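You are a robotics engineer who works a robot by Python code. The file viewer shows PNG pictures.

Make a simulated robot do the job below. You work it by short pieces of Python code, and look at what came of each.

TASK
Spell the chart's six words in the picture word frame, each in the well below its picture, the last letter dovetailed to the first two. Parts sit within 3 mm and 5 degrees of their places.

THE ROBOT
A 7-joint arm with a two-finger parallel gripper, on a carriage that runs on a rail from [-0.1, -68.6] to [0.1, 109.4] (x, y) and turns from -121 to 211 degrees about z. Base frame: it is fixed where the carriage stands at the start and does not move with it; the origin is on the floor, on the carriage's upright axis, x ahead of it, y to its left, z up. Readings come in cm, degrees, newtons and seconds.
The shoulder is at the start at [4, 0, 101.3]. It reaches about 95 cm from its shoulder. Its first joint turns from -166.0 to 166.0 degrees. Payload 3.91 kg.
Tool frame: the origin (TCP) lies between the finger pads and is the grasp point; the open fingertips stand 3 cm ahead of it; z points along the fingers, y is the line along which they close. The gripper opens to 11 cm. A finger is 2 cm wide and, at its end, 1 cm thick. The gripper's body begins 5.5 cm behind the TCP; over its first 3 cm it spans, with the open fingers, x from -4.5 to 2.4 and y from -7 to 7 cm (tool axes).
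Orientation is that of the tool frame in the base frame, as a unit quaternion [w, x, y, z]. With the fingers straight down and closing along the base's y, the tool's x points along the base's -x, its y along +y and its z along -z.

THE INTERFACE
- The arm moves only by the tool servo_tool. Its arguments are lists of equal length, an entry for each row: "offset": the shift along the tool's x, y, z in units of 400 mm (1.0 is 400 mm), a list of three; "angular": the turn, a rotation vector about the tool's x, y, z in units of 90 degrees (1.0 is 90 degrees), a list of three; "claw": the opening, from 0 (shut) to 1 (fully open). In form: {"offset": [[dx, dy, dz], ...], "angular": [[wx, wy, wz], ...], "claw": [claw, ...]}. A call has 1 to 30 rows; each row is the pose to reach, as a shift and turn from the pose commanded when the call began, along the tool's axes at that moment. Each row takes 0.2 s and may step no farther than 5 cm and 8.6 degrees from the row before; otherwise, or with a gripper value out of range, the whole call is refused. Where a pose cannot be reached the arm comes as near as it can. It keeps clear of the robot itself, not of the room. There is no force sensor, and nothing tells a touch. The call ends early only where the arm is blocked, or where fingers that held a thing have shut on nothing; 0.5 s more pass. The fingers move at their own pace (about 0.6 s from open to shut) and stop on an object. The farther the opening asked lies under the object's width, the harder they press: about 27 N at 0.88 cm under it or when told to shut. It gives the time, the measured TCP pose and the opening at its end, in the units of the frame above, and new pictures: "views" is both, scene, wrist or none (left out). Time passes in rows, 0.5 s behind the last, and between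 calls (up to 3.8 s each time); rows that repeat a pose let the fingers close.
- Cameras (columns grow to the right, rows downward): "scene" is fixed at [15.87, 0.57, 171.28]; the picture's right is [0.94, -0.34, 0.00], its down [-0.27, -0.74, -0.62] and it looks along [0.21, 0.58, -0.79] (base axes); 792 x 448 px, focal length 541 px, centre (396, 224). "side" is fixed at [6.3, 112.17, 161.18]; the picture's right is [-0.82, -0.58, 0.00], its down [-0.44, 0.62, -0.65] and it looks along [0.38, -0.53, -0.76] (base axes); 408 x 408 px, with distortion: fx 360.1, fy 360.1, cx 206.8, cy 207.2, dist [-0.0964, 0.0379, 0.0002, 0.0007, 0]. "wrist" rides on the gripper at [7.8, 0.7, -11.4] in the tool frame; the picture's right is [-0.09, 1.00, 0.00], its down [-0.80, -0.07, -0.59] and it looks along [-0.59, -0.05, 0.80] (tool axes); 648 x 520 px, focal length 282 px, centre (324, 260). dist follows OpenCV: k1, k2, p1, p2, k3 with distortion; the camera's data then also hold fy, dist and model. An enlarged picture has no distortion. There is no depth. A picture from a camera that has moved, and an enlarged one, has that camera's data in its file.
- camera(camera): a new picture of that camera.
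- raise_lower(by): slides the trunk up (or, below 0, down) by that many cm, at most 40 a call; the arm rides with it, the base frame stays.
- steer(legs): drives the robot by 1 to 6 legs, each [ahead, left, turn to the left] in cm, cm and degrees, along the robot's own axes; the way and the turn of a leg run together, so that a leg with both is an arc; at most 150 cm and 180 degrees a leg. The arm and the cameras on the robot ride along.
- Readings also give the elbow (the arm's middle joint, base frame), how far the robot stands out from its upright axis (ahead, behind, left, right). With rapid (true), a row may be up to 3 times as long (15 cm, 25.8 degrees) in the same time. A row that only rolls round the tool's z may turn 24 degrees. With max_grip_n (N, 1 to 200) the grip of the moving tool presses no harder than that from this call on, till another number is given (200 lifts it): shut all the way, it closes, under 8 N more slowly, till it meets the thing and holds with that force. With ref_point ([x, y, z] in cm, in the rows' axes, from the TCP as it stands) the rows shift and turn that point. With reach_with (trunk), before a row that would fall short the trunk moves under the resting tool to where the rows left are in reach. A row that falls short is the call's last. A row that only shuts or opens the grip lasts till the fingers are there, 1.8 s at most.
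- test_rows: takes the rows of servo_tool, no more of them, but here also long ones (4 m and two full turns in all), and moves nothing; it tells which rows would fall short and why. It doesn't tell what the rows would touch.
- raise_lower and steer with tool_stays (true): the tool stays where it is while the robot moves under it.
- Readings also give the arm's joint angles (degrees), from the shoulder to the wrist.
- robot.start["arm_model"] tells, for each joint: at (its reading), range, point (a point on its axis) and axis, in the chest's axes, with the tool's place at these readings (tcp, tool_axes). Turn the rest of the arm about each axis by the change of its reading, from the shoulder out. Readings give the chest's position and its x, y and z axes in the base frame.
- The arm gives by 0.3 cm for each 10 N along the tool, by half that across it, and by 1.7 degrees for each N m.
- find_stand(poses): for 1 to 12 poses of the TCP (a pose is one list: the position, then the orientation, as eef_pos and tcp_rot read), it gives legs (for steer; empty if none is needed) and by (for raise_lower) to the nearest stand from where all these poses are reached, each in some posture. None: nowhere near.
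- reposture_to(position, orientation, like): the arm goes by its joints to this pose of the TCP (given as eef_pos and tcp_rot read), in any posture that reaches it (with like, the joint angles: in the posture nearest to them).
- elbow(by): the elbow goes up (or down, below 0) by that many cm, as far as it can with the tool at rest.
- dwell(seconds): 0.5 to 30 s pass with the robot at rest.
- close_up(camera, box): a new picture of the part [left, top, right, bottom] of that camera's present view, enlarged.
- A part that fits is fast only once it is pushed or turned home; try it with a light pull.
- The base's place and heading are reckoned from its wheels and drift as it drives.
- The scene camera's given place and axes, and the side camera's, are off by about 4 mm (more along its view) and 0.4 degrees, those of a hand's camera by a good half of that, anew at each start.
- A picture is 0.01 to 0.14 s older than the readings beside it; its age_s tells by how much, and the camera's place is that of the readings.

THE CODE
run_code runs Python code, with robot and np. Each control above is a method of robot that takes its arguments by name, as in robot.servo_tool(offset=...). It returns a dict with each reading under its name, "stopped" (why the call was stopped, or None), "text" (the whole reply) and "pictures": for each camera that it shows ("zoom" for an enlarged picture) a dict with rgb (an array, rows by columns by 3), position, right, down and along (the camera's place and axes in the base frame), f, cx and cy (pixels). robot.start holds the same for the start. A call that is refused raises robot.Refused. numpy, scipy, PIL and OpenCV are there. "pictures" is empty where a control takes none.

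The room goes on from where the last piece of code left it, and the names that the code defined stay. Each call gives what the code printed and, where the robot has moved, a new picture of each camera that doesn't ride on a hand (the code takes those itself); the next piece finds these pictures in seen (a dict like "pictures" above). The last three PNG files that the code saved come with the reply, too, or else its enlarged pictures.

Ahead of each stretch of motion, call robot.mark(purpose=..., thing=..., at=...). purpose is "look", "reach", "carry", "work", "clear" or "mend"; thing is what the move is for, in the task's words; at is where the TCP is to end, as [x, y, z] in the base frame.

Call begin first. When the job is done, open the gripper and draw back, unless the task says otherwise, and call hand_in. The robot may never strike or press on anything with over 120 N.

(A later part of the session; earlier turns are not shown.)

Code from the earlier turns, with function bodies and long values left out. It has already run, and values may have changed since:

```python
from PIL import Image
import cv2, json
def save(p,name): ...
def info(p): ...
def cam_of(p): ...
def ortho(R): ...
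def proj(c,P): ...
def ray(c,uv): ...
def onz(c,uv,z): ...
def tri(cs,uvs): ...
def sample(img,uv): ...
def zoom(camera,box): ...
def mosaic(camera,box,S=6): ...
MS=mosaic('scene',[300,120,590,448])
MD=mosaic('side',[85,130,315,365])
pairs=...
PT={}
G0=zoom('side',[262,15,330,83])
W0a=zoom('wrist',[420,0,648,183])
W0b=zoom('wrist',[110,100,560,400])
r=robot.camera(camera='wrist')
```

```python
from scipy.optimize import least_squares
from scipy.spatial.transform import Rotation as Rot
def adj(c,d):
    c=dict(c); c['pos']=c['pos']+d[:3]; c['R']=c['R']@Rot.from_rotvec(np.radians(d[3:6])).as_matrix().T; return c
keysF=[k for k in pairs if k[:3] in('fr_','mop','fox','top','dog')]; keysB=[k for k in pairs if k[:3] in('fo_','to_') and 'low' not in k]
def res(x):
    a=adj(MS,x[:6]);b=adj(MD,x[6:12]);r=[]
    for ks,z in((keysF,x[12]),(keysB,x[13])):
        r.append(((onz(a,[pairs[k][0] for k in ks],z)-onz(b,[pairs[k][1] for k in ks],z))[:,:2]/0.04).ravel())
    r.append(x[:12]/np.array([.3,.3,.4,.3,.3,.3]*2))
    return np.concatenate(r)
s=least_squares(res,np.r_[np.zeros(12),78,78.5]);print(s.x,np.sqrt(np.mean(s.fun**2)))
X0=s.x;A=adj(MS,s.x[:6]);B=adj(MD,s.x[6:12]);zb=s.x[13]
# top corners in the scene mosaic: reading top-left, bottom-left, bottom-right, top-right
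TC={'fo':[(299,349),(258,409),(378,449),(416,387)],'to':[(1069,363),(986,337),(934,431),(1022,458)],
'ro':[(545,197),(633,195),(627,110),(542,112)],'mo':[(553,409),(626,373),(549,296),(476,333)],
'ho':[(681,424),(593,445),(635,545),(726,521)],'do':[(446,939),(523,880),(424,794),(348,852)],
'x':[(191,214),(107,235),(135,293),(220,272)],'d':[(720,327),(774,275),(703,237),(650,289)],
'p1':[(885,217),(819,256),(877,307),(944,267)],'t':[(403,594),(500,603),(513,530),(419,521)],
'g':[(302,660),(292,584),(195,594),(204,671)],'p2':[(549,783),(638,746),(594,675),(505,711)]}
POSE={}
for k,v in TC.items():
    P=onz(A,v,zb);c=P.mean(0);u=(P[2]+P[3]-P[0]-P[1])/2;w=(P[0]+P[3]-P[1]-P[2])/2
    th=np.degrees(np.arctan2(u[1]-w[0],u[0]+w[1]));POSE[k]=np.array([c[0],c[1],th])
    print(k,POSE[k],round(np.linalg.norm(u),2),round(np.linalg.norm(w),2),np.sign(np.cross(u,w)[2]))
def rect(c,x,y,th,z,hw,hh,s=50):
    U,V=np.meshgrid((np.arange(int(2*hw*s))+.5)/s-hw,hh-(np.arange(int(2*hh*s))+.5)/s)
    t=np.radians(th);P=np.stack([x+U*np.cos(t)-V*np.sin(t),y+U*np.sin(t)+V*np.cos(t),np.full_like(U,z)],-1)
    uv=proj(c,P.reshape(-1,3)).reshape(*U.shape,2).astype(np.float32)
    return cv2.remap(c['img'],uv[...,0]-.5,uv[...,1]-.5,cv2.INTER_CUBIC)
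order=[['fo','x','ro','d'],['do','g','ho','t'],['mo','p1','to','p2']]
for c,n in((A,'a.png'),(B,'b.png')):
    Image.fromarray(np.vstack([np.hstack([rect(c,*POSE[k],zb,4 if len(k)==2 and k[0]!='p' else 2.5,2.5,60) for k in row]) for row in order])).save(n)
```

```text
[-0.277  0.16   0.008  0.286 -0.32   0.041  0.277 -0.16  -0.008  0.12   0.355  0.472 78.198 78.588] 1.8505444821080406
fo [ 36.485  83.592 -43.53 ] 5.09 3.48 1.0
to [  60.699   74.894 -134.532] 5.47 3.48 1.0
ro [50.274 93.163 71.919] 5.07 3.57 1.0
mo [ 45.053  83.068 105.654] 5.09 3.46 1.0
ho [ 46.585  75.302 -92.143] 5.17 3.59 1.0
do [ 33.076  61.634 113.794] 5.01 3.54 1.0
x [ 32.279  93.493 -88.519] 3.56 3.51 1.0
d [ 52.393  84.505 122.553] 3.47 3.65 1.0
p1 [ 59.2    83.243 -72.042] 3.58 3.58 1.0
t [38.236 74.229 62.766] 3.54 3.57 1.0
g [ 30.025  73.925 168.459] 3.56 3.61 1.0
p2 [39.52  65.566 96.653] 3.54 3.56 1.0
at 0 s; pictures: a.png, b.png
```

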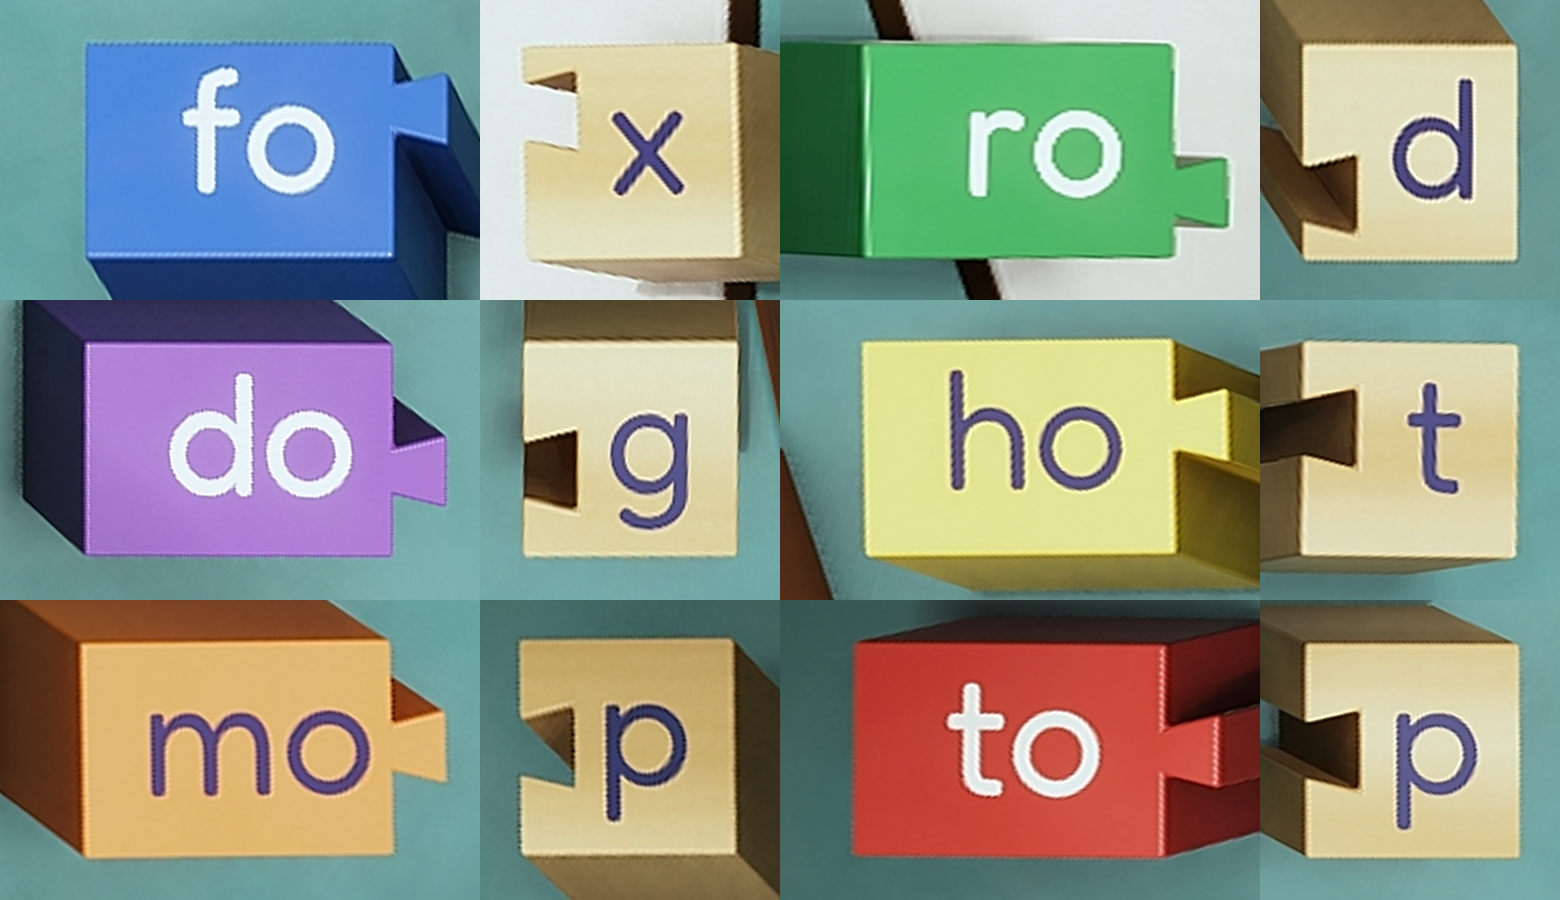

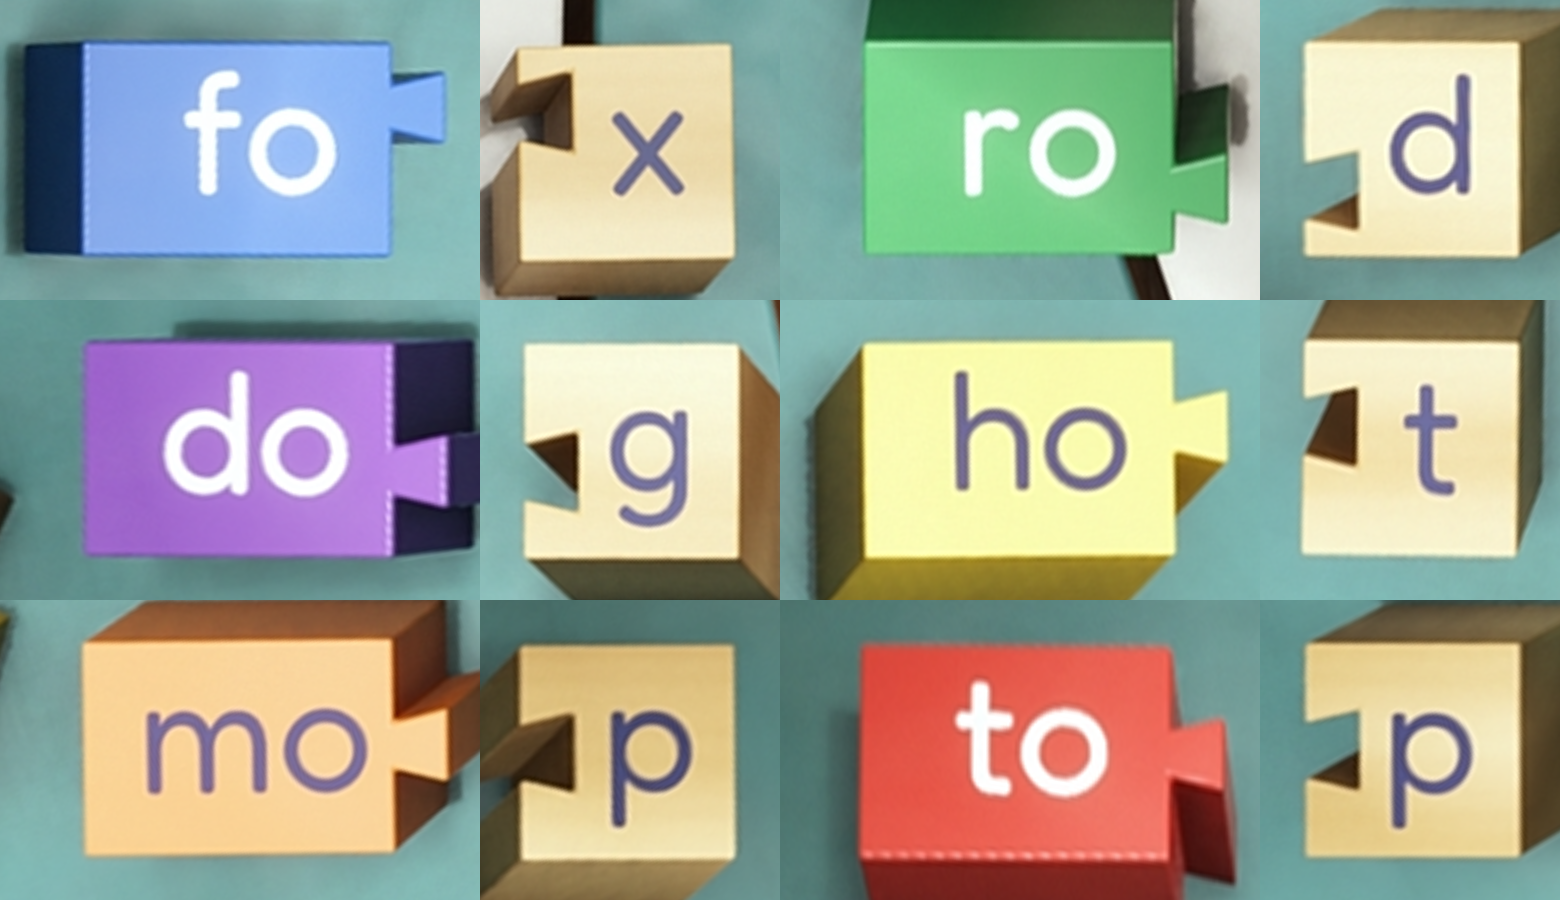

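```python
lib=r'''
from scipy.ndimage import gaussian_filter1d
KEY={'fo':2,'x':2,'ro':-2,'d':-2,'do':-1,'g':-1,'ho':1,'t':1,'mo':0,'to':0,'p1':0,'p2':0}
FIRST=['fo','ro','do','ho','mo','to']
DIM=dict(L1=5.12,L2=3.55,W=3.55,H=2.1,tn=.78,tt=1.18,tl=.88,sn=.92,st=1.32,sl=.88,key=.35,
         FW=34.0,FH=19.0,FT=1.6,wl=8.93,ww=3.73,wd=.8,px=10.75,v0=-6.6,v1=2.2)
WELL={'mop':(-1,'v0'),'hot':(0,'v0'),'top':(1,'v0'),'fox':(-1,'v1'),'rod':(0,'v1'),'dog':(1,'v1')}
def poly(k,D):
    o=KEY[k]*D['key'];w=D['W']/2
    if k in FIRST:
        l=D['L1']/2
        return np.array([(-l,w),(-l,-w),(l,-w),(l,o-D['tn']/2),(l+D['tl'],o-D['tt']/2),(l+D['tl'],o+D['tt']/2),(l,o+D['tn']/2),(l,w)])
    l=D['L2']/2
    return np.array([(-l,-w),(l,-w),(l,w),(-l,w),(-l,o+D['sn']/2),(-l+D['sl'],o+D['st']/2),(-l+D['sl'],o-D['st']/2),(-l,o-D['sn']/2)])
def rectp(cx,cy,a,b): return np.array([(cx-a/2,cy-b/2),(cx+a/2,cy-b/2),(cx+a/2,cy+b/2),(cx-a/2,cy+b/2)])
def wellpoly(w,D): return rectp(WELL[w][0]*D['px'],D[WELL[w][1]],D['wl'],D['ww'])
def loop(p,z):
    a=np.c_[p,np.full(len(p),z)];return np.stack([a,np.roll(a,-1,0)],1)
def edges(k,D):
    # local origin: centre of the top face
    if k=='frame':
        return np.concatenate([loop(rectp(0,0,D['FW'],D['FH']),0)]+[loop(wellpoly(w,D),0) for w in WELL])
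    p=poly(k,D);t=loop(p,0);b=loop(p,-D['H'])
    return np.concatenate([t,b,np.stack([t[:,0],b[:,0]],1)])
def Rz(a):
    a=np.radians(a);return np.array([[np.cos(a),-np.sin(a),0],[np.sin(a),np.cos(a),0],[0,0,1.]])
def T4(R,p):
    T=np.eye(4);T[:3,:3]=R;T[:3,3]=p;return T
def flat(x,y,th,z): return T4(Rz(th),[x,y,z])
def app(T,P): return P@T[:3,:3].T+T[:3,3]
def inpoly(p,Q):
    x,y=Q[...,0],Q[...,1];ins=np.zeros(x.shape,bool)
    for (x1,y1),(x2,y2) in zip(p,np.roll(p,-1,0)):
        if y1!=y2: ins^=((y1>y)!=(y2>y))&(x<(x2-x1)*(y-y1)/(y2-y1)+x1)
    return ins
def hit_prism(P,cpos,T,p,z0,z1,tmin=0.06):
    # does the segment from P toward the camera cross the prism?
    Ti=np.linalg.inv(T);Q=app(Ti,P);d=app(Ti,cpos[None])-Q;L=np.linalg.norm(d,axis=1);d=d/L[:,None];h=np.zeros(len(P),bool)
    with np.errstate(all='ignore'):
        for z in (z0,z1):
            t=(z-Q[:,2])/d[:,2];h|=(t>tmin)&(t<L)&inpoly(p,Q+d*t[:,None])
        for a,b in zip(p,np.roll(p,-1,0)):
            e=b-a;den=d[:,0]*e[1]-d[:,1]*e[0];w=a-Q[:,:2]
            t=(w[:,0]*e[1]-w[:,1]*e[0])/den;s=(w[:,0]*d[:,1]-w[:,1]*d[:,0])/den;z=Q[:,2]+t*d[:,2]
            h|=(t>tmin)&(t<L)&(s>=0)&(s<=1)&(z>z0)&(z<z1)
    return h
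def hand_occ(v,m=0.15):
    if v.get('tool') is None: return []
    T=v['tool'];g=v['gap']/2;o=[]
    if v['name']!='wrist': m=0.3
    for s in(-1,1):
        o.append((T,rectp(0,s*(g+.55+m/2),2+2*m,1.1+m+0.2),0.5,3+m));o.append((T,rectp(0,s*(g+.9+m/2),2+2*m,1.8+m+.2),-6,0.7))
    o.append((T,rectp(0,0,4.8+2*m,13+2*m),-7.5,-5.5+m))
    if v['name']!='wrist':
        o+= [(T,rectp(-1,0,7.2,14),-11,-6.5),(T,rectp(0,0,9.5,9.5),-30,-10),(T,rectp(8.3,.7,5,5.5),-16,-10)]
    return o
def visible(v,k,P,Ts,D):
    c=v['cam'];vis=np.ones(len(P),bool)
    for j,T in Ts.items():
        if j=='frame':
            if k!='frame':
                Q=app(np.linalg.inv(T),P);vis&=~((Q[:,2]<0.1)&(abs(Q[:,0])<D['FW']/2)&(abs(Q[:,1])<D['FH']/2))
                vis&=~hit_prism(P,c['pos'],T,rectp(0,0,D['FW'],D['FH']),-D['FT'],0.05)
            continue
        if np.min(np.linalg.norm(P-T[:3,3],axis=1))>20: continue
        p=poly(j,D)
        if j==k: vis&=~hit_prism(P,c['pos'],T,p,-D['H'],0)
        else: vis&=~hit_prism(P,c['pos'],T,p*1.04,-D['H']-.05,0.05,tmin=0)
    for T,p,z0,z1 in hand_occ(v): vis&=~hit_prism(P,c['pos'],T,p,z0,z1,tmin=0)
    return vis
def measure(v,k,Ts,D,rng=0.15,step=0.2,thr=4.):
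    c=v['cam'];img=c['img'];H,W=img.shape[:2];E=app(Ts[k],edges(k,D));idx=[];ts=[]
    for i,(a,b) in enumerate(E):
        L=np.linalg.norm(b-a);st=step if k!='frame' else step*2;n=max(2,int((L-.3)/st));t=(0.17+(L-.34)*(np.arange(n)+.5)/n)/L
        idx+=[i]*n;ts+=list(t)
    idx=np.array(idx);ts=np.array(ts);dE=E[idx,1]-E[idx,0];P=E[idx,0]+dE*ts[:,None]
    dep=(P-c['pos'])@c['R'][2];uv=proj(c,P)
    ok=(dep>3)&(uv[:,0]>8)&(uv[:,0]<W-8)&(uv[:,1]>8)&(uv[:,1]<H-8)
    if ok.sum()==0: return None
    ok[ok]=visible(v,k,P[ok],Ts,D)
    if ok.sum()==0: return None
    idx,ts,dE,P,dep,uv=[a[ok] for a in(idx,ts,dE,P,dep,uv)]
    tg=proj(c,P+dE/np.linalg.norm(dE,axis=1)[:,None]*0.08)-uv;tl=np.linalg.norm(tg,axis=1);nr=np.c_[-tg[:,1],tg[:,0]]/tl[:,None]
    sc=c['f']/dep;R=max(2.5,rng*np.median(sc));ds=0.25;s=np.arange(-R-3,R+3.01,ds)
    G=uv[:,None,None]+nr[:,None,None]*s[None,:,None,None]+tg[:,None,None]*np.linspace(-1,1,7)[None,None,:,None]
    pr=sample(img,G).mean(2);g=np.linalg.norm(gaussian_filter1d(pr,v.get('sig',0.8)/ds,axis=1,order=1),axis=2)/ds
    gw=g*np.exp(-.5*(s/R/0.9)**2)[None];pk=np.zeros_like(g,bool);pk[:,1:-1]=(g[:,1:-1]>=g[:,2:])&(g[:,1:-1]>g[:,:-2]);pk&=(abs(s)<=R)[None]
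    j=np.argmax(gw*pk,1).clip(1,len(s)-2);n=np.arange(len(j));a,b,cc=g[n,j-1],g[n,j],g[n,j+1]
    off=s[j]+ds*.5*(a-cc)/np.minimum(a-2*b+cc,-1e-9);ok=pk[n,j]&(b>thr)&(tl/sc>0.02)
    if ok.sum()==0: return None
    return dict(k=k,idx=idx[ok],t=ts[ok],uv=(uv+nr*off[:,None])[ok],n=nr[ok],sc=sc[ok],g=b[ok])
def eres(c,m,T,E):
    P=E[m['idx'],0]+(E[m['idx'],1]-E[m['idx'],0])*m['t'][:,None]
    return np.sum((proj(c,app(T,P))-m['uv'])*m['n'],1)/m['sc']
def draw(v,Ts,D,S=1,keys=None,ms=None):
    c=v['cam'];im=cv2.resize(c['img'],None,fx=S,fy=S,interpolation=cv2.INTER_CUBIC).copy()
    for k in (keys or Ts):
        E=app(Ts[k],edges(k,D));P=np.concatenate([a+(b-a)*np.linspace(0,1,max(3,int(np.linalg.norm(b-a)/.12)))[:,None] for a,b in E])
        P=P[(P-c['pos'])@c['R'][2]>3]
        if not len(P): continue
        P=P[visible(v,k,P,Ts,D)]
        for u in proj(c,P) if len(P) else []:
            if abs(u).max()<5000: cv2.circle(im,(int((u[0]*S-.5)*16),int((u[1]*S-.5)*16)),12,(255,0,255),-1,cv2.LINE_AA,4)
    return im
'''
open('lib1.py','w').write(lib);exec(lib)
Pf=onz(A,[pairs[k][0] for k in('fr_near_left','fr_far_left','fr_far_right','fr_near_right')],X0[12]);c=Pf.mean(0);u=Pf[2]+Pf[3]-Pf[0]-Pf[1]
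POSE['frame']=np.array([c[0],c[1],np.degrees(np.arctan2(u[1],u[0]))]);print(POSE['frame'])
Tf=flat(*POSE['frame'],X0[12])
for k in keysF: print(k,app(np.linalg.inv(Tf),onz(A,pairs[k][0],X0[12]))[0,:2],app(np.linalg.inv(Tf),onz(B,pairs[k][1],X0[12]))[0,:2])
```

```text
[ 45.005  39.987 -92.074]
fr_near_left [-16.857  -9.509] [-16.941  -9.637]
fr_far_left [-16.912   9.509] [-16.952   9.408]
fr_far_right [16.861  9.514] [16.949  9.464]
fr_near_right [16.908 -9.514] [16.839 -9.532]
mop_nl [-15.127  -8.439] [-15.106  -8.471]
mop_fl [-15.176  -4.703] [-15.133  -4.721]
mop_fr [-6.225 -4.727] [-6.317 -4.756]
mop_nr [-6.232 -8.388] [-6.257 -8.438]
fox_nl [-15.212   0.324] [-15.125   0.354]
fox_fl [-15.207   4.085] [-15.154   4.034]
fox_fr [-6.261  4.048] [-6.35   3.955]
fox_nr [-6.249  0.329] [-6.333  0.332]
top_nl [ 6.288 -8.464] [ 6.344 -8.345]
top_fl [ 6.283 -4.739] [ 6.393 -4.732]
top_fr [15.262 -4.694] [15.23  -4.691]
top_nr [15.271 -8.459] [15.241 -8.406]
dog_nl [6.279 0.294] [6.39  0.446]
dog_fl [6.275 4.053] [6.41 4.06]
dog_fr [15.275  4.06 ] [15.222  3.988]
dog_nr [15.276  0.315] [15.202  0.377]
at 0 s; pictures: none, as the robot has not moved
```

```python
class Par:
    def __init__(s): s.v={};s.p0={};s.sg={}
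    def add(s,k,v,sg,p0=None):
        s.v[k]=np.atleast_1d(np.array(v,float));s.sg[k]=np.ones(len(s.v[k]))*sg;s.p0[k]=s.v[k].copy() if p0 is None else np.ones(len(s.v[k]))*p0
def solve(P,free,blocks,iters=4,cau=1.5,verbose=False):
    # blocks: (function of the value dict, keys it depends on, robust flag, weight)
    o={};n=0
    for k in free: o[k]=n;n+=len(P.v[k])
    for it in range(iters):
        Hs=np.zeros((n,n));g=np.zeros(n)
        for k in free:
            i=np.arange(o[k],o[k]+len(P.v[k]));Hs[i,i]+=1/P.sg[k]**2;g[i]+=(P.v[k]-P.p0[k])/P.sg[k]**2
        for f,dep,rob,wt in blocks:
            r=f(P.v);J=[];I=[]
            for k in dep:
                if k not in o: continue
                for j in range(len(P.v[k])):
                    P.v[k][j]+=1e-4;J.append((f(P.v)-r)/1e-4);P.v[k][j]-=1e-4;I.append(o[k]+j)
            if not J: continue
            J=np.array(J).T;w=(1/(1+(r/cau)**2) if rob else np.ones(len(r)))*wt
            Hs[np.ix_(I,I)]+=J.T@(J*w[:,None]);g[I]+=J.T@(w*r)
        d=-np.linalg.solve(Hs,g)
        for k in free: P.v[k]+=d[o[k]:o[k]+len(P.v[k])]
    C=np.linalg.inv(Hs);return {k:np.sqrt(np.diag(C))[o[k]:o[k]+len(P.v[k])] for k in free}
DIM.update(FW=33.8,v0=-6.58,v1=2.19,px=10.75)
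BL=list(KEY)
P=Par()
P.add('scene',X0[:6],[.3,.3,.4,.3,.3,.3],0);P.add('side',X0[6:12],[.3,.3,.4,.3,.3,.3],0)
for k in POSE: P.add(k,POSE[k],5)
P.add('zf',X0[12],5);P.add('zb',X0[13],5)
for k in DIM: P.add('D'+k,DIM[k],.3)
Dof=lambda V:{k:V['D'+k][0] for k in DIM}
def objT(V,k): return flat(*V[k],V['zf' if k=='frame' else 'zb'][0])
views0=[dict(name='scene',raw=MS,sig=.8),dict(name='side',raw=MD,sig=.8)]
DB=['D'+k for k in('L1','L2','W','H','tn','tt','tl','sn','st','sl','key')];DF=['D'+k for k in('FW','FH','wl','ww','px','v0','v1')]
for rng in(.25,.15,.1,.08):
    bl=[];Ts={k:objT(P.v,k) for k in POSE};D=Dof(P.v);tags=[]
    for v in views0:
        v['cam']=adj(v['raw'],P.v[v['name']])
        for k in POSE:
            m=measure(v,k,Ts,D,rng)
            bl.append((lambda V,v=v,k=k,m=m:eres(adj(v['raw'],V[v['name']]),m,objT(V,k),edges(k,Dof(V)))/0.02,[v['name'],k,'zf','zb']+(DF if k=='frame' else DB),True,.2));tags.append((v['name'],k))
    sd=solve(P,list(P.v),bl,3)
for k in P.v: print(k,P.v[k],sd[k])
print([(t,round(float(np.median(abs(b[0](P.v))))*.2,2)) for t,b in zip(tags,bl)])
Ts={k:objT(P.v,k) for k in POSE};D=Dof(P.v)
for v,n in zip(views0,'ab'):
    v['cam']=adj(v['raw'],P.v[v['name']]);im=draw(v,Ts,D);Image.fromarray(im[50:1300,50:1250] if n=='a' else im).save(n+'.png')
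```

```text
scene [-0.044  0.076  0.238  0.288  0.04  -0.16 ] [0.257 0.28  0.286 0.027 0.024 0.151]
side [ 0.044 -0.075 -0.236  0.148  0.11   0.244] [0.256 0.278 0.286 0.023 0.033 0.151]
fo [ 36.47   83.645 -43.904] [0.238 0.238 0.191]
to [  60.771   74.843 -135.27 ] [0.272 0.256 0.184]
ro [50.318 93.095 71.659] [0.266 0.264 0.187]
mo [ 45.047  82.991 106.107] [0.249 0.245 0.181]
ho [ 46.594  75.267 -91.825] [0.247 0.239 0.181]
do [ 32.993  61.641 113.315] [0.224 0.219 0.184]
x [ 32.274  93.582 -87.83 ] [0.243 0.25  0.224]
d [ 52.421  84.445 122.103] [0.262 0.255 0.223]
p1 [ 59.224  83.146 -71.931] [0.274 0.261 0.224]
t [38.195 74.243 61.88 ] [0.234 0.23  0.222]
g [ 29.963  73.992 168.111] [0.225 0.224 0.222]
p2 [39.463 65.599 96.237] [0.232 0.225 0.215]
frame [ 44.854  39.876 -92.264] [0.243 0.236 0.151]
zf [78.034] [0.406]
zb [78.458] [0.405]
DL1 [5.155] [0.018]
DL2 [3.564] [0.013]
DW [3.561] [0.012]
DH [2.13] [0.009]
Dtn [0.775] [0.017]
Dtt [1.176] [0.01]
Dtl [0.899] [0.006]
Dsn [0.961] [0.011]
Dst [1.32] [0.017]
Dsl [0.9] [0.007]
Dkey [0.352] [0.003]
DFW [33.904] [0.112]
DFH [19.108] [0.064]
DFT [1.6] [0.3]
Dwl [9.006] [0.031]
Dww [3.797] [0.013]
Dwd [0.8] [0.3]
Dpx [10.777] [0.036]
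Dv0 [-6.595] [0.022]
Dv1 [2.186] [0.008]
[(('scene', 'fo'), 0.07), (('scene', 'to'), 0.1), (('scene', 'ro'), 0.13), (('scene', 'mo'), 0.06), (('scene', 'ho'), 0.06), (('scene', 'do'), 0.08), (('scene', 'x'), 0.09), (('scene', 'd'), 0.08), (('scene', 'p1'), 0.05), (('scene', 't'), 0.08), (('scene', 'g'), 0.07), (('scene', 'p2'), 0.05), (('scene', 'frame'), 0.07), (('side', 'fo'), 0.22), (('side', 'to'), 0.08), (('side', 'ro'), 0.17), (('side', 'mo'), 0.07), (('side', 'ho'), 0.08), (('side', 'do'), 0.1), (('side', 'x'), 0.08), (('side', 'd'), 0.09), (('side', 'p1'), 0.07), (('side', 't'), 0.1), (('side', 'g'), 0.06), (('side', 'p2'), 0.07), (('side', 'frame'), 0.06)]
at 0 s; pictures: a.png, b.png
```

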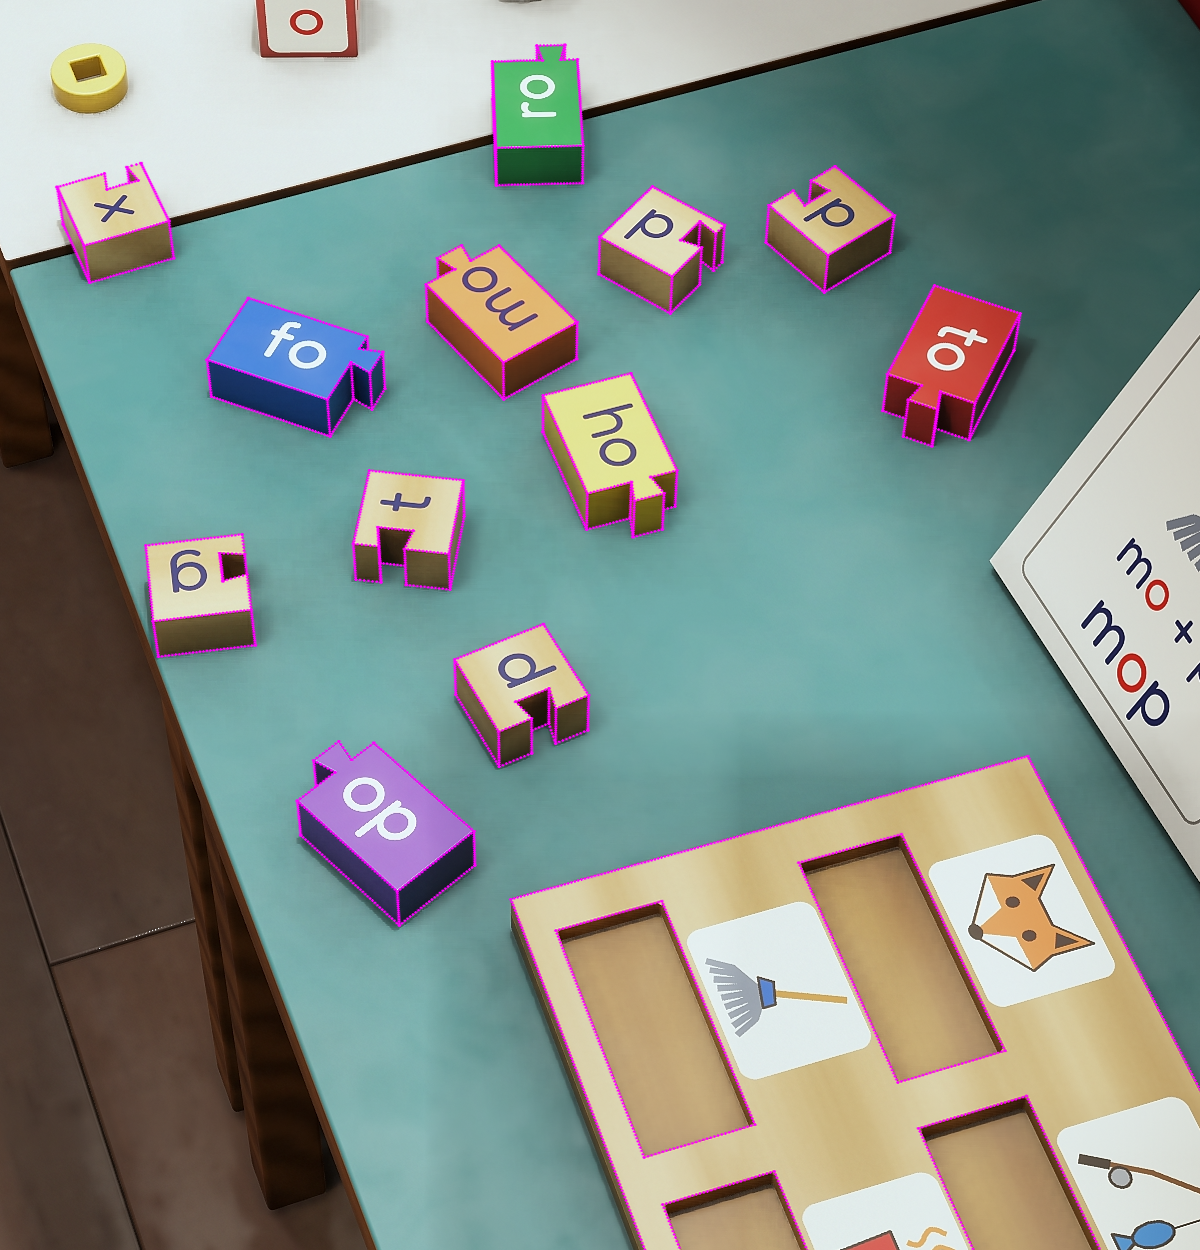

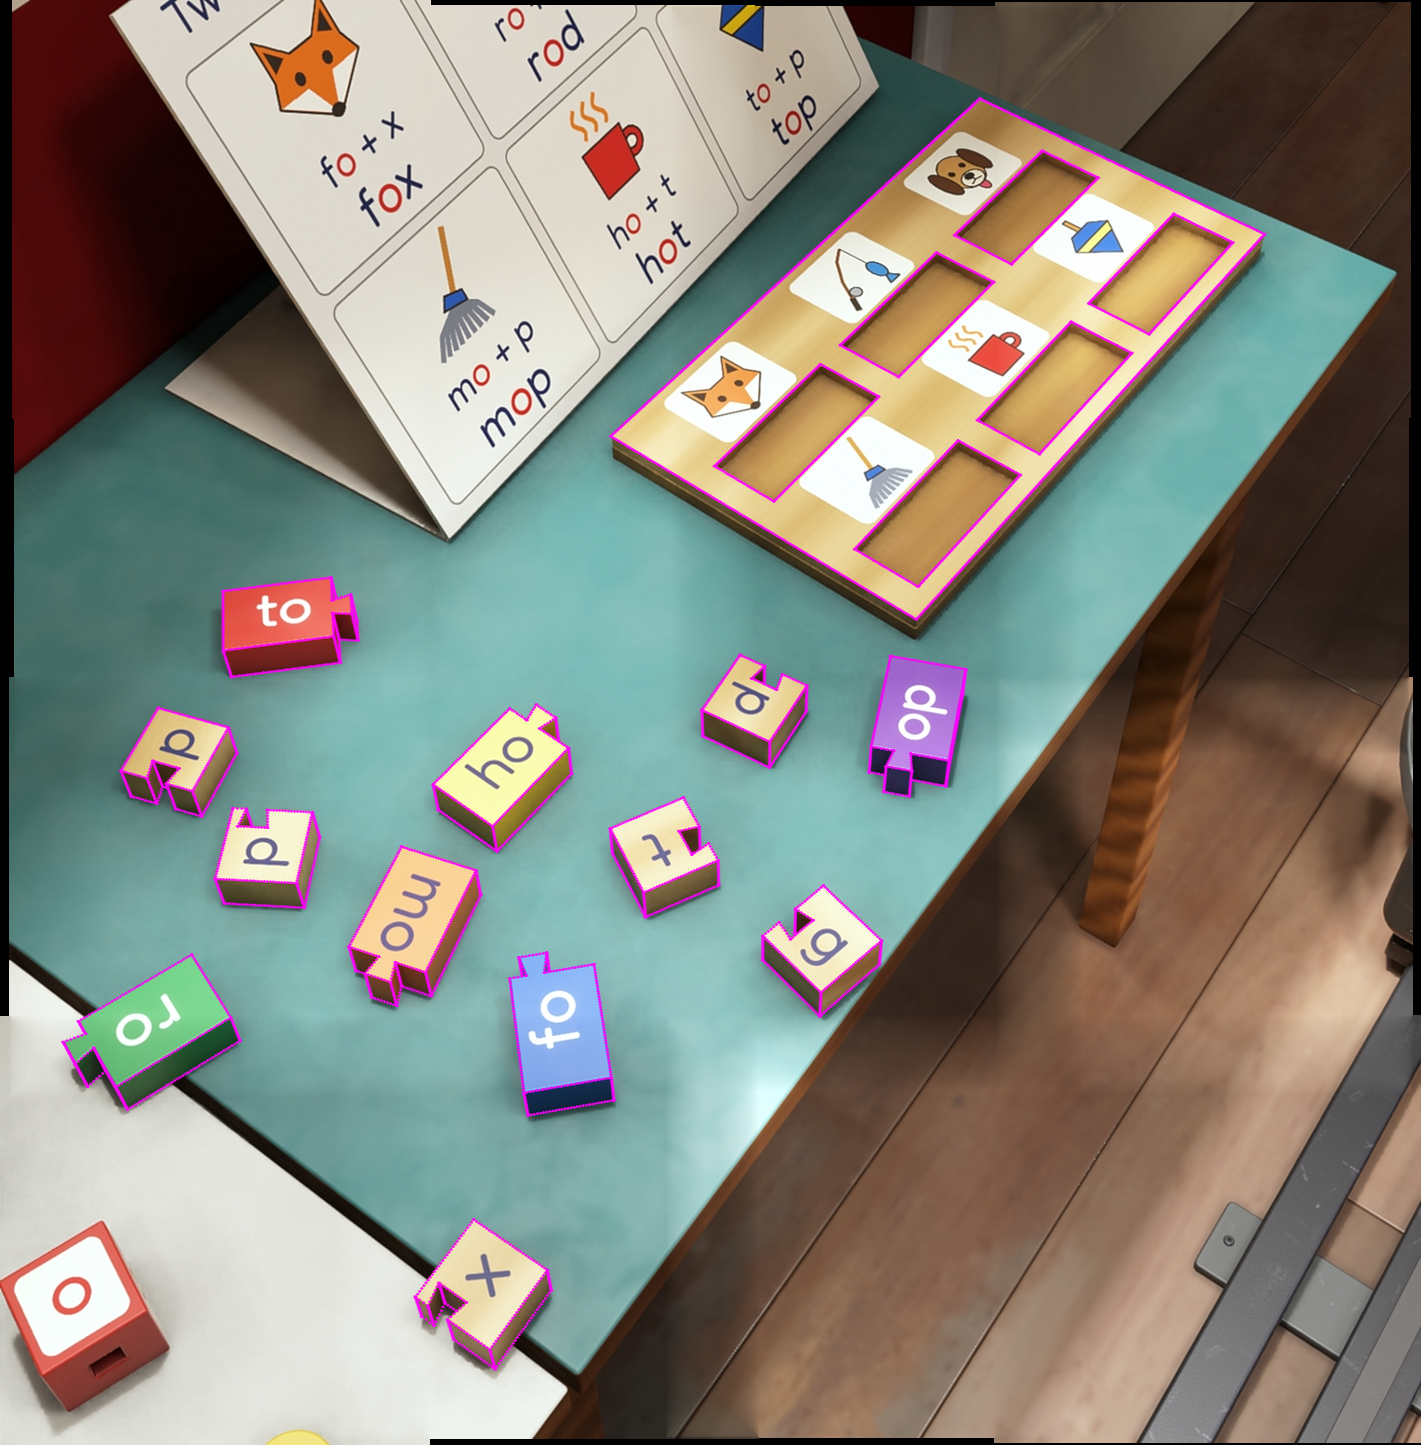

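```python
import itertools
WORDS=[('fox','fo','x'),('rod','ro','d'),('dog','do','g'),('mop','mo','p2'),('hot','ho','t'),('top','to','p1')]
def toolR(psi): return Rz(psi)@np.diag([1.,-1,-1])
def quat(R): q=Rot.from_matrix(R).as_quat();return [float(q[3]),float(q[0]),float(q[1]),float(q[2])]
def place_local(w,k,D,gap=0.06):
    tot=D['L1']+D['L2']+gap;u=WELL[w][0]*D['px']+(-tot/2+D['L1']/2 if k in FIRST else tot/2-D['L2']/2)
    return np.array([u,D[WELL[w][1]],0])
wrap=lambda a:(a+180)%360-180
Y=48
def j7(p,psi): return wrap(180+np.degrees(np.arctan2(p[1]-Y,p[0]-4))-psi)
def upsi(p,psi): return 180+np.degrees(np.arctan2(p[1]-Y,p[0]-4))-j7(p,psi)
for pp in (('p2','p1'),('p1','p2')):
    seq=[(w,k) for w,a,b in WORDS for k in(a,b)];seq[7]=('mop',pp[0]);seq[11]=('top',pp[1]);out=[]
    opt={}
    for w,k in seq:
        q=app(Ts['frame'],place_local(w,k,D))
        for s in(0,180): opt[k,s]=(upsi(P.v[k],P.v[k][2]+s),upsi(q,P.v['frame'][2]+s),max(abs(j7(P.v[k],P.v[k][2]+s)),abs(j7(q,P.v['frame'][2]+s))))
    for ch in itertools.product((0,180),repeat=12):
        cur=180;tot=0;mx=0
        for (w,k),s in zip(seq,ch):
            a,b,m=opt[k,s];tot+=abs(a-cur)+abs(b-a);cur=b;mx=max(mx,m)
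        out.append((round(tot),round(mx),''.join('L' if s else 'R' for s in ch)))
    print(pp,sorted(out)[:8])
    print({k:np.round(v).tolist() for k,v in opt.items()})
poses=[[float(P.v[k][0]),float(P.v[k][1]),80.4]+quat(toolR(P.v[k][2]+180)) for k in('fo','x','ro','do','g','to','p1','d')]+[[float(a) for a in app(Ts['frame'],place_local(w,k,D))[:2]]+[81.2]+quat(toolR(87.7)) for w,k in(('fox','fo'),('dog','g'),('mop','mo'),('top','p1'))]
print(robot.find_stand(poses=poses)['text'])
# finger clearance at an opening of 5.6 cm
for k in BL:
    F=np.concatenate([app(Ts[k],np.array([(x,s*y,0) for x in np.linspace(-1,1,5) for y in(2.8,3.3,3.9)])) for s in(-1,1)])
    d={j:np.min(np.linalg.norm(F[:,None,:2]-np.concatenate([a+(b-a)*np.linspace(0,1,20)[:,None] for a,b in app(Ts[j],edges(j,D))[:8]])[None,:,:2],axis=2)) for j in BL if j!=k}
    j=min(d,key=d.get);print(k,j,round(d[j],2),end=' | ')
for a,b in(((1041,610),(448,538)),((1702,1617),(879,87)),((1535,-20),(110,14))): print(tri([views0[0]['cam'],views0[1]['cam']],[a,b]))
```

```text
('p2', 'p1') [(1646, 161, 'LLRLRRLRRLLL'), (1669, 161, 'RRLRLRLRRLLL'), (1720, 161, 'LLRRLRLRRLLL'), (1724, 161, 'LLLRLRLRRLLL'), (1740, 153, 'LLRLRRLRRLRR'), (1757, 161, 'LRLRLRLRRLLL'), (1763, 120, 'RRLRLRLRRLRR'), (1766, 161, 'RRLRRRLRRLLL')]
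{('fo', 0): [316.0, 268.0, 88.0], ('fo', 180): [136.0, 88.0, 98.0], ('x', 0): [272.0, 268.0, 88.0], ('x', 180): [92.0, 88.0, 146.0], ('ro', 0): [72.0, 268.0, 153.0], ('ro', 180): [252.0, 88.0, 84.0], ('d', 0): [122.0, 268.0, 102.0], ('d', 180): [302.0, 88.0, 85.0], ('do', 0): [113.0, 268.0, 110.0], ('do', 180): [293.0, 88.0, 88.0], ('g', 0): [168.0, 268.0, 115.0], ('g', 180): [348.0, 88.0, 123.0], ('mo', 0): [106.0, 268.0, 114.0], ('mo', 180): [286.0, 88.0, 100.0], ('p2', 0): [96.0, 268.0, 110.0], ('p2', 180): [276.0, 88.0, 93.0], ('ho', 0): [268.0, 268.0, 98.0], ('ho', 180): [88.0, 88.0, 124.0], ('t', 0): [62.0, 268.0, 156.0], ('t', 180): [242.0, 88.0, 75.0], ('to', 0): [225.0, 268.0, 114.0], ('to', 180): [45.0, 88.0, 161.0], ('p1', 0): [288.0, 268.0, 120.0], ('p1', 180): [108.0, 88.0, 104.0]}
('p1', 'p2') [(1714, 156, 'LLRLRRLLLRRL'), (1737, 156, 'RRLRLRLLLRRL'), (1750, 161, 'LLRLRLRRRLLR'), (1752, 161, 'LLRLRRRRRLLR'), (1774, 161, 'LLRLRRLLLLLR'), (1775, 161, 'RRLRLRRRRLLR'), (1789, 156, 'LLRRLRLLLRRL'), (1793, 156, 'LLLRLRLLLRRL')]
{('fo', 0): [316.0, 268.0, 88.0], ('fo', 180): [136.0, 88.0, 98.0], ('x', 0): [272.0, 268.0, 88.0], ('x', 180): [92.0, 88.0, 146.0], ('ro', 0): [72.0, 268.0, 153.0], ('ro', 180): [252.0, 88.0, 84.0], ('d', 0): [122.0, 268.0, 102.0], ('d', 180): [302.0, 88.0, 85.0], ('do', 0): [113.0, 268.0, 110.0], ('do', 180): [293.0, 88.0, 88.0], ('g', 0): [168.0, 268.0, 115.0], ('g', 180): [348.0, 88.0, 123.0], ('mo', 0): [106.0, 268.0, 114.0], ('mo', 180): [286.0, 88.0, 100.0], ('p1', 0): [288.0, 268.0, 87.0], ('p1', 180): [108.0, 88.0, 104.0], ('ho', 0): [268.0, 268.0, 98.0], ('ho', 180): [88.0, 88.0, 124.0], ('t', 0): [62.0, 268.0, 156.0], ('t', 180): [242.0, 88.0, 75.0], ('to', 0): [225.0, 268.0, 114.0], ('to', 180): [45.0, 88.0, 161.0], ('p2', 0):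 [96.0, 268.0, 120.0], ('p2', 180): [276.0, 88.0, 70.0]}
legs: [[0.07, 59.88, 0.0]]
by: 0.0
fo mo 2.84 | x fo 6.0 | ro d 4.08 | d p1 1.56 | do p2 1.39 | g t 5.18 | ho t 2.08 | t g 2.22 | mo fo 1.31 | to p1 2.66 | p1 d 1.02 | p2 do 1.71 | (array([58.204, 65.728, 76.836]), [np.float64(0.005592192325553029), np.float64(0.00559219232558356)])
(array([60.062, 23.816, 76.796]), [np.float64(0.0549049452388334), np.float64(0.05490494523882594)])
(array([ 73.126,  66.277, 102.536]), [np.float64(0.2962374745340898), np.float64(0.2962374745341047)])
at 0 s; pictures: scene, side
```

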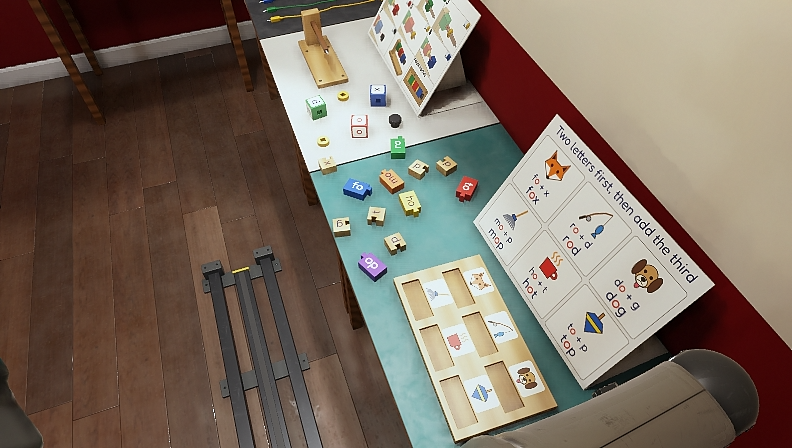

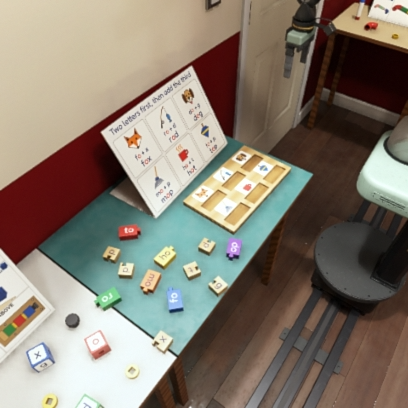

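```python
AM=robot.start['arm_model']
def fk(q):
    T=np.eye(4)
    for a0,p,ax,a in zip(AM['at'],AM['point'],AM['axis'],q):
        ax=np.array(ax)/np.linalg.norm(ax);R=Rot.from_rotvec(ax*np.radians(a-a0)).as_matrix();T=T@T4(R,np.array(p)-R@np.array(p))
    return T@T4(np.array(AM['tool_axes']).T,AM['tcp'])
def ik(p,psi,Y,zc=101.3):
    al=np.degrees(np.arctan2(p[1]-Y,p[0]-4));q0=np.array([-al,40,0,100,0,40,wrap(180+al-psi)])
    def f(q):
        T=fk(q);return np.r_[T[:3,3]+[0,Y,zc]-p,Rot.from_matrix(T[:3,:3]@toolR(psi).T).as_rotvec()*30,q[2]*.01]
    s=least_squares(f,q0);return s.x,np.linalg.norm(s.fun)
for Y in(50,55,60):
    print(Y)
    for k in('do','g','ro','p1','to','x'):
        for z in(80.4,88): print('  ',k,z,np.round(ik(np.r_[P.v[k][:2],z],P.v[k][2]+180,Y)[0]),end='')
        print()
    for w,k in(('mop','mo'),('dog','g')): print('  ',w,np.round(ik(np.r_[app(Ts['frame'],place_local(w,k,D))[:2],81.2],88,Y)[0]))
```

```text
50
   do 80.4 [-22.  23.   0. 142.  -0.  15. -91.]   do 88 [-22.  10.  -0. 141.  -0.  29. -91.]
   g 80.4 [ -43.   26.   -0.  135.   -0.   19. -125.]   g 88 [ -43.   15.    0.  134.   -0.   32. -125.]
   ro 80.4 [-43.  54.  -0.  75.   0.  51. -29.]   ro 88 [-43.  48.  -0.  74.   0.  58. -29.]
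   p1 80.4 [-31.  56.   0.  72.   0.  53. 103.]   p1 88 [-31.  49.   0.  70.   0.  60. 103.]
   to 80.4 [-24.  52.   0.  79.   0.  49. 159.]   to 88 [-24.  46.  -0.  78.   0.  57. 159.]
   x 80.4 [-57.  41.   0. 103.   0.  36. 145.]   x 88 [-57.  33.  -0. 102.  -0.  45. 145.]
   mop [ -4.  24.   0. 136.  -0.  20.  96.]
   dog [ 29.  36.   0. 110.   0.  33.  63.]
55
   do 80.4 [ -13.   22.    0.  145.   -0.   13. -100.]   do 88 [ -13.    8.    0.  143.   -0.   28. -100.]
   g 80.4 [ -36.   24.    0.  141.   -0.   16. -132.]   g 88 [ -36.   11.    0.  139.   -0.   30. -132.]
   ro 80.4 [-39.  50.   0.  84.   0.  46. -32.]   ro 88 [-39.  43.  -0.  83.   0.  54. -32.]
   p1 80.4 [-27.  52.  -0.  79.   0.  49.  99.]   p1 88 [-27.  46.   0.  78.   0.  57.  99.]
   to 80.4 [-19.  50.   0.  84.   0.  46. 155.]   to 88 [-19.  43.  -0.  83.   0.  54. 155.]
   x 80.4 [-54.  37.  -0. 112.   0.  32. 142.]   x 88 [-54.  28.  -0. 111.  -0.  41. 142.]
   mop [  4.  24.  -0. 136.  -0.  20.  88.]
   dog [ 34.  39.   0. 105.   0.  36.  58.]
60
   do 80.4 [  -3.   22.   -0.  146.   -0.   13. -110.]   do 88 [  -3.    8.   -0.  144.   -0.   28. -110.]
   g 80.4 [ -28.   22.    0.  145.   -0.   13. -140.]   g 88 [ -28.    8.    0.  144.   -0.   28. -140.]
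   ro 80.4 [-36.  46.   0.  92.   0.  42. -36.]   ro 88 [-36.  39.   0.  91.   0.  50. -36.]
   p1 80.4 [-23.  49.  -0.  84.   0.  46.  95.]   p1 88 [-23.  43.   0.  83.   0.  54.  95.]
   to 80.4 [-15.  48.  -0.  88.   0.  44. 150.]   to 88 [-15.  41.  -0.  86.   0.  52. 150.]
   x 80.4 [-50.  33.  -0. 119.  -0.  28. 138.]   x 88 [-50.  24.   0. 118.  -0.  38. 138.]
   mop [ 12.  25.   0. 135.  -0.  20.  80.]
   dog [38. 42. -0. 98.  0. 40. 54.]
at 0 s; pictures: none, as the robot has not moved
```

```python
for n,p in zip(['fo','x','ro','do','g','to','p1','d','fox','dog','mop','top'],poses):
    print(n,robot.find_stand(poses=[p])['text'].replace('\n',' '))
```

```text
fo legs: [[0.05, 37.38, 0.0]] by: 0.0
x legs: [[0.06, 44.88, 0.0]] by: 0.0
ro legs: [[0.07, 59.88, 0.0]] by: 0.0
do legs: [[0.02, 14.88, 0.0]] by: 0.0
g legs: [[0.03, 22.38, 0.0]] by: 0.0
to legs: [[0.07, 59.88, 0.0]] by: 0.0
p1 legs: [[0.07, 59.88, 0.0]] by: 0.0
d legs: [[0.07, 52.38, 0.0]] by: 0.0
fox legs: [[0.02, 14.88, 0.0]] by: 0.0
dog legs: [] by: 0.0
mop legs: [[0.01, 7.38, 0.0]] by: 0.0
top legs: [] by: 0.0
at 0 s; pictures: scene, side
```

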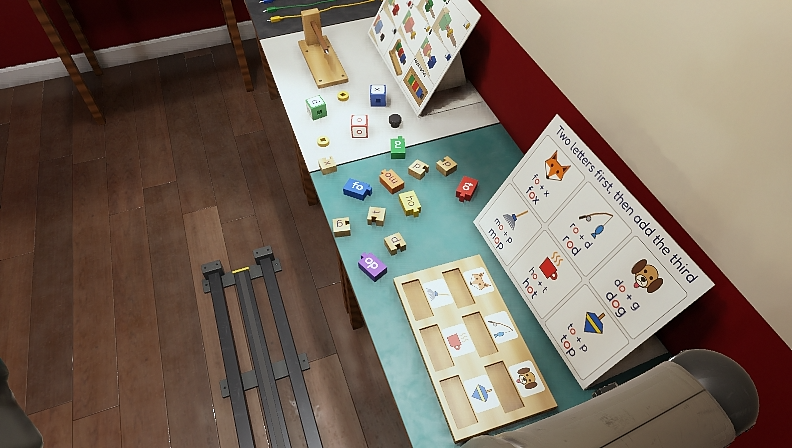

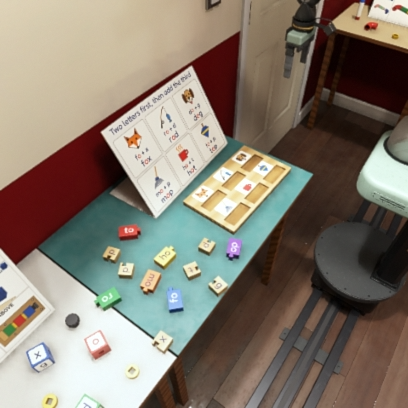

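```python
p0=np.array(robot.start['eef_pos']);R0=toolR(180)
for tgt in([64,7,80.4],[68,7,80.4],[72,7,80.4],[33,11,80.4],[33,6,80.4],[33,2,80.4]):
    o=R0.T@(np.array(tgt)-p0)/40
    print(tgt,robot.test_rows(offset=[o.tolist()],angular=[[0,0,0]],claw=[1])['text'])
```

```text
[64, 7, 80.4] every row is in reach
[68, 7, 80.4] every row is in reach
[72, 7, 80.4] every row is in reach
[33, 11, 80.4] every row is in reach
[33, 6, 80.4] every row is in reach
[33, 2, 80.4] every row is in reach
at 0 s; pictures: scene, side
```

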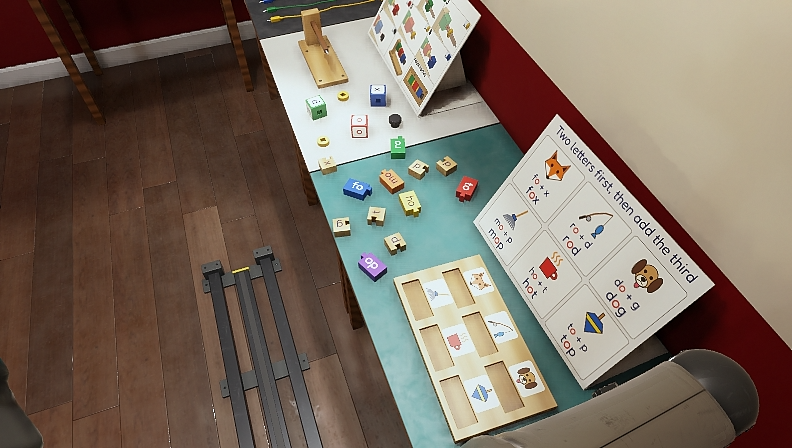

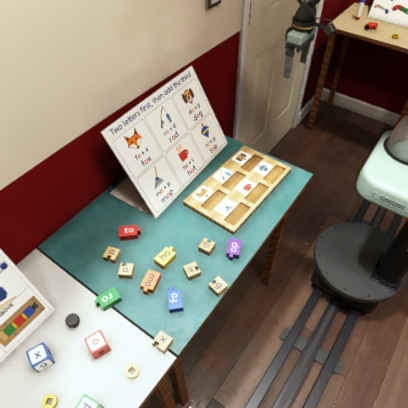

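```python
LOG=[]
def show(r): print(r['text']); 
robot.mark(purpose='reach',thing='the "fo" block',at=[36.5,83.6,80.4])
last=robot.steer(legs=[[0.055,50,0]]);show(last);LOG.append(last)
w=robot.camera(camera='wrist')['pictures']['wrist'];print(info(w));save(w,'a.png')
```

```text
t: 3.1
eef_pos: [46.07, 56.82, 106.02]
tcp_rot: [0.001, 0.001, 1.0, 0.0]
finger_gap: 11.02
joint angles: [-21.9, 7.2, -13.4, 108.3, 1.9, 64.7, 7.8]
elbow: [12.05, 51.89, 138.49]
trunk travel left (down, up): [-45.8, 13.2]
robot x, y, heading: [-0.35, 49.78, -0.0]
stands out: [50.6, 20.9, 80.7, 139.4]
chest position: [0.13, 49.73, 101.22]
chest axes: [[1.0, -0.0032, 0.0], [0.0032, 1.0, -0.0001], [0.0, 0.0001, 1.0]]
{'position': array([ 38.43,  57.49, 117.37]), 'right': array([ 0.09 ,  0.996, -0.   ]), 'down': array([ 0.801, -0.073,  0.594]), 'along': array([ 0.592, -0.054, -0.804]), 'f': 281.9, 'cx': 324.0, 'cy': 260.0, 'age_s': 0.031, 'rgb': (520, 648, 3)}
at 3 s; pictures: scene, side, a.png
```

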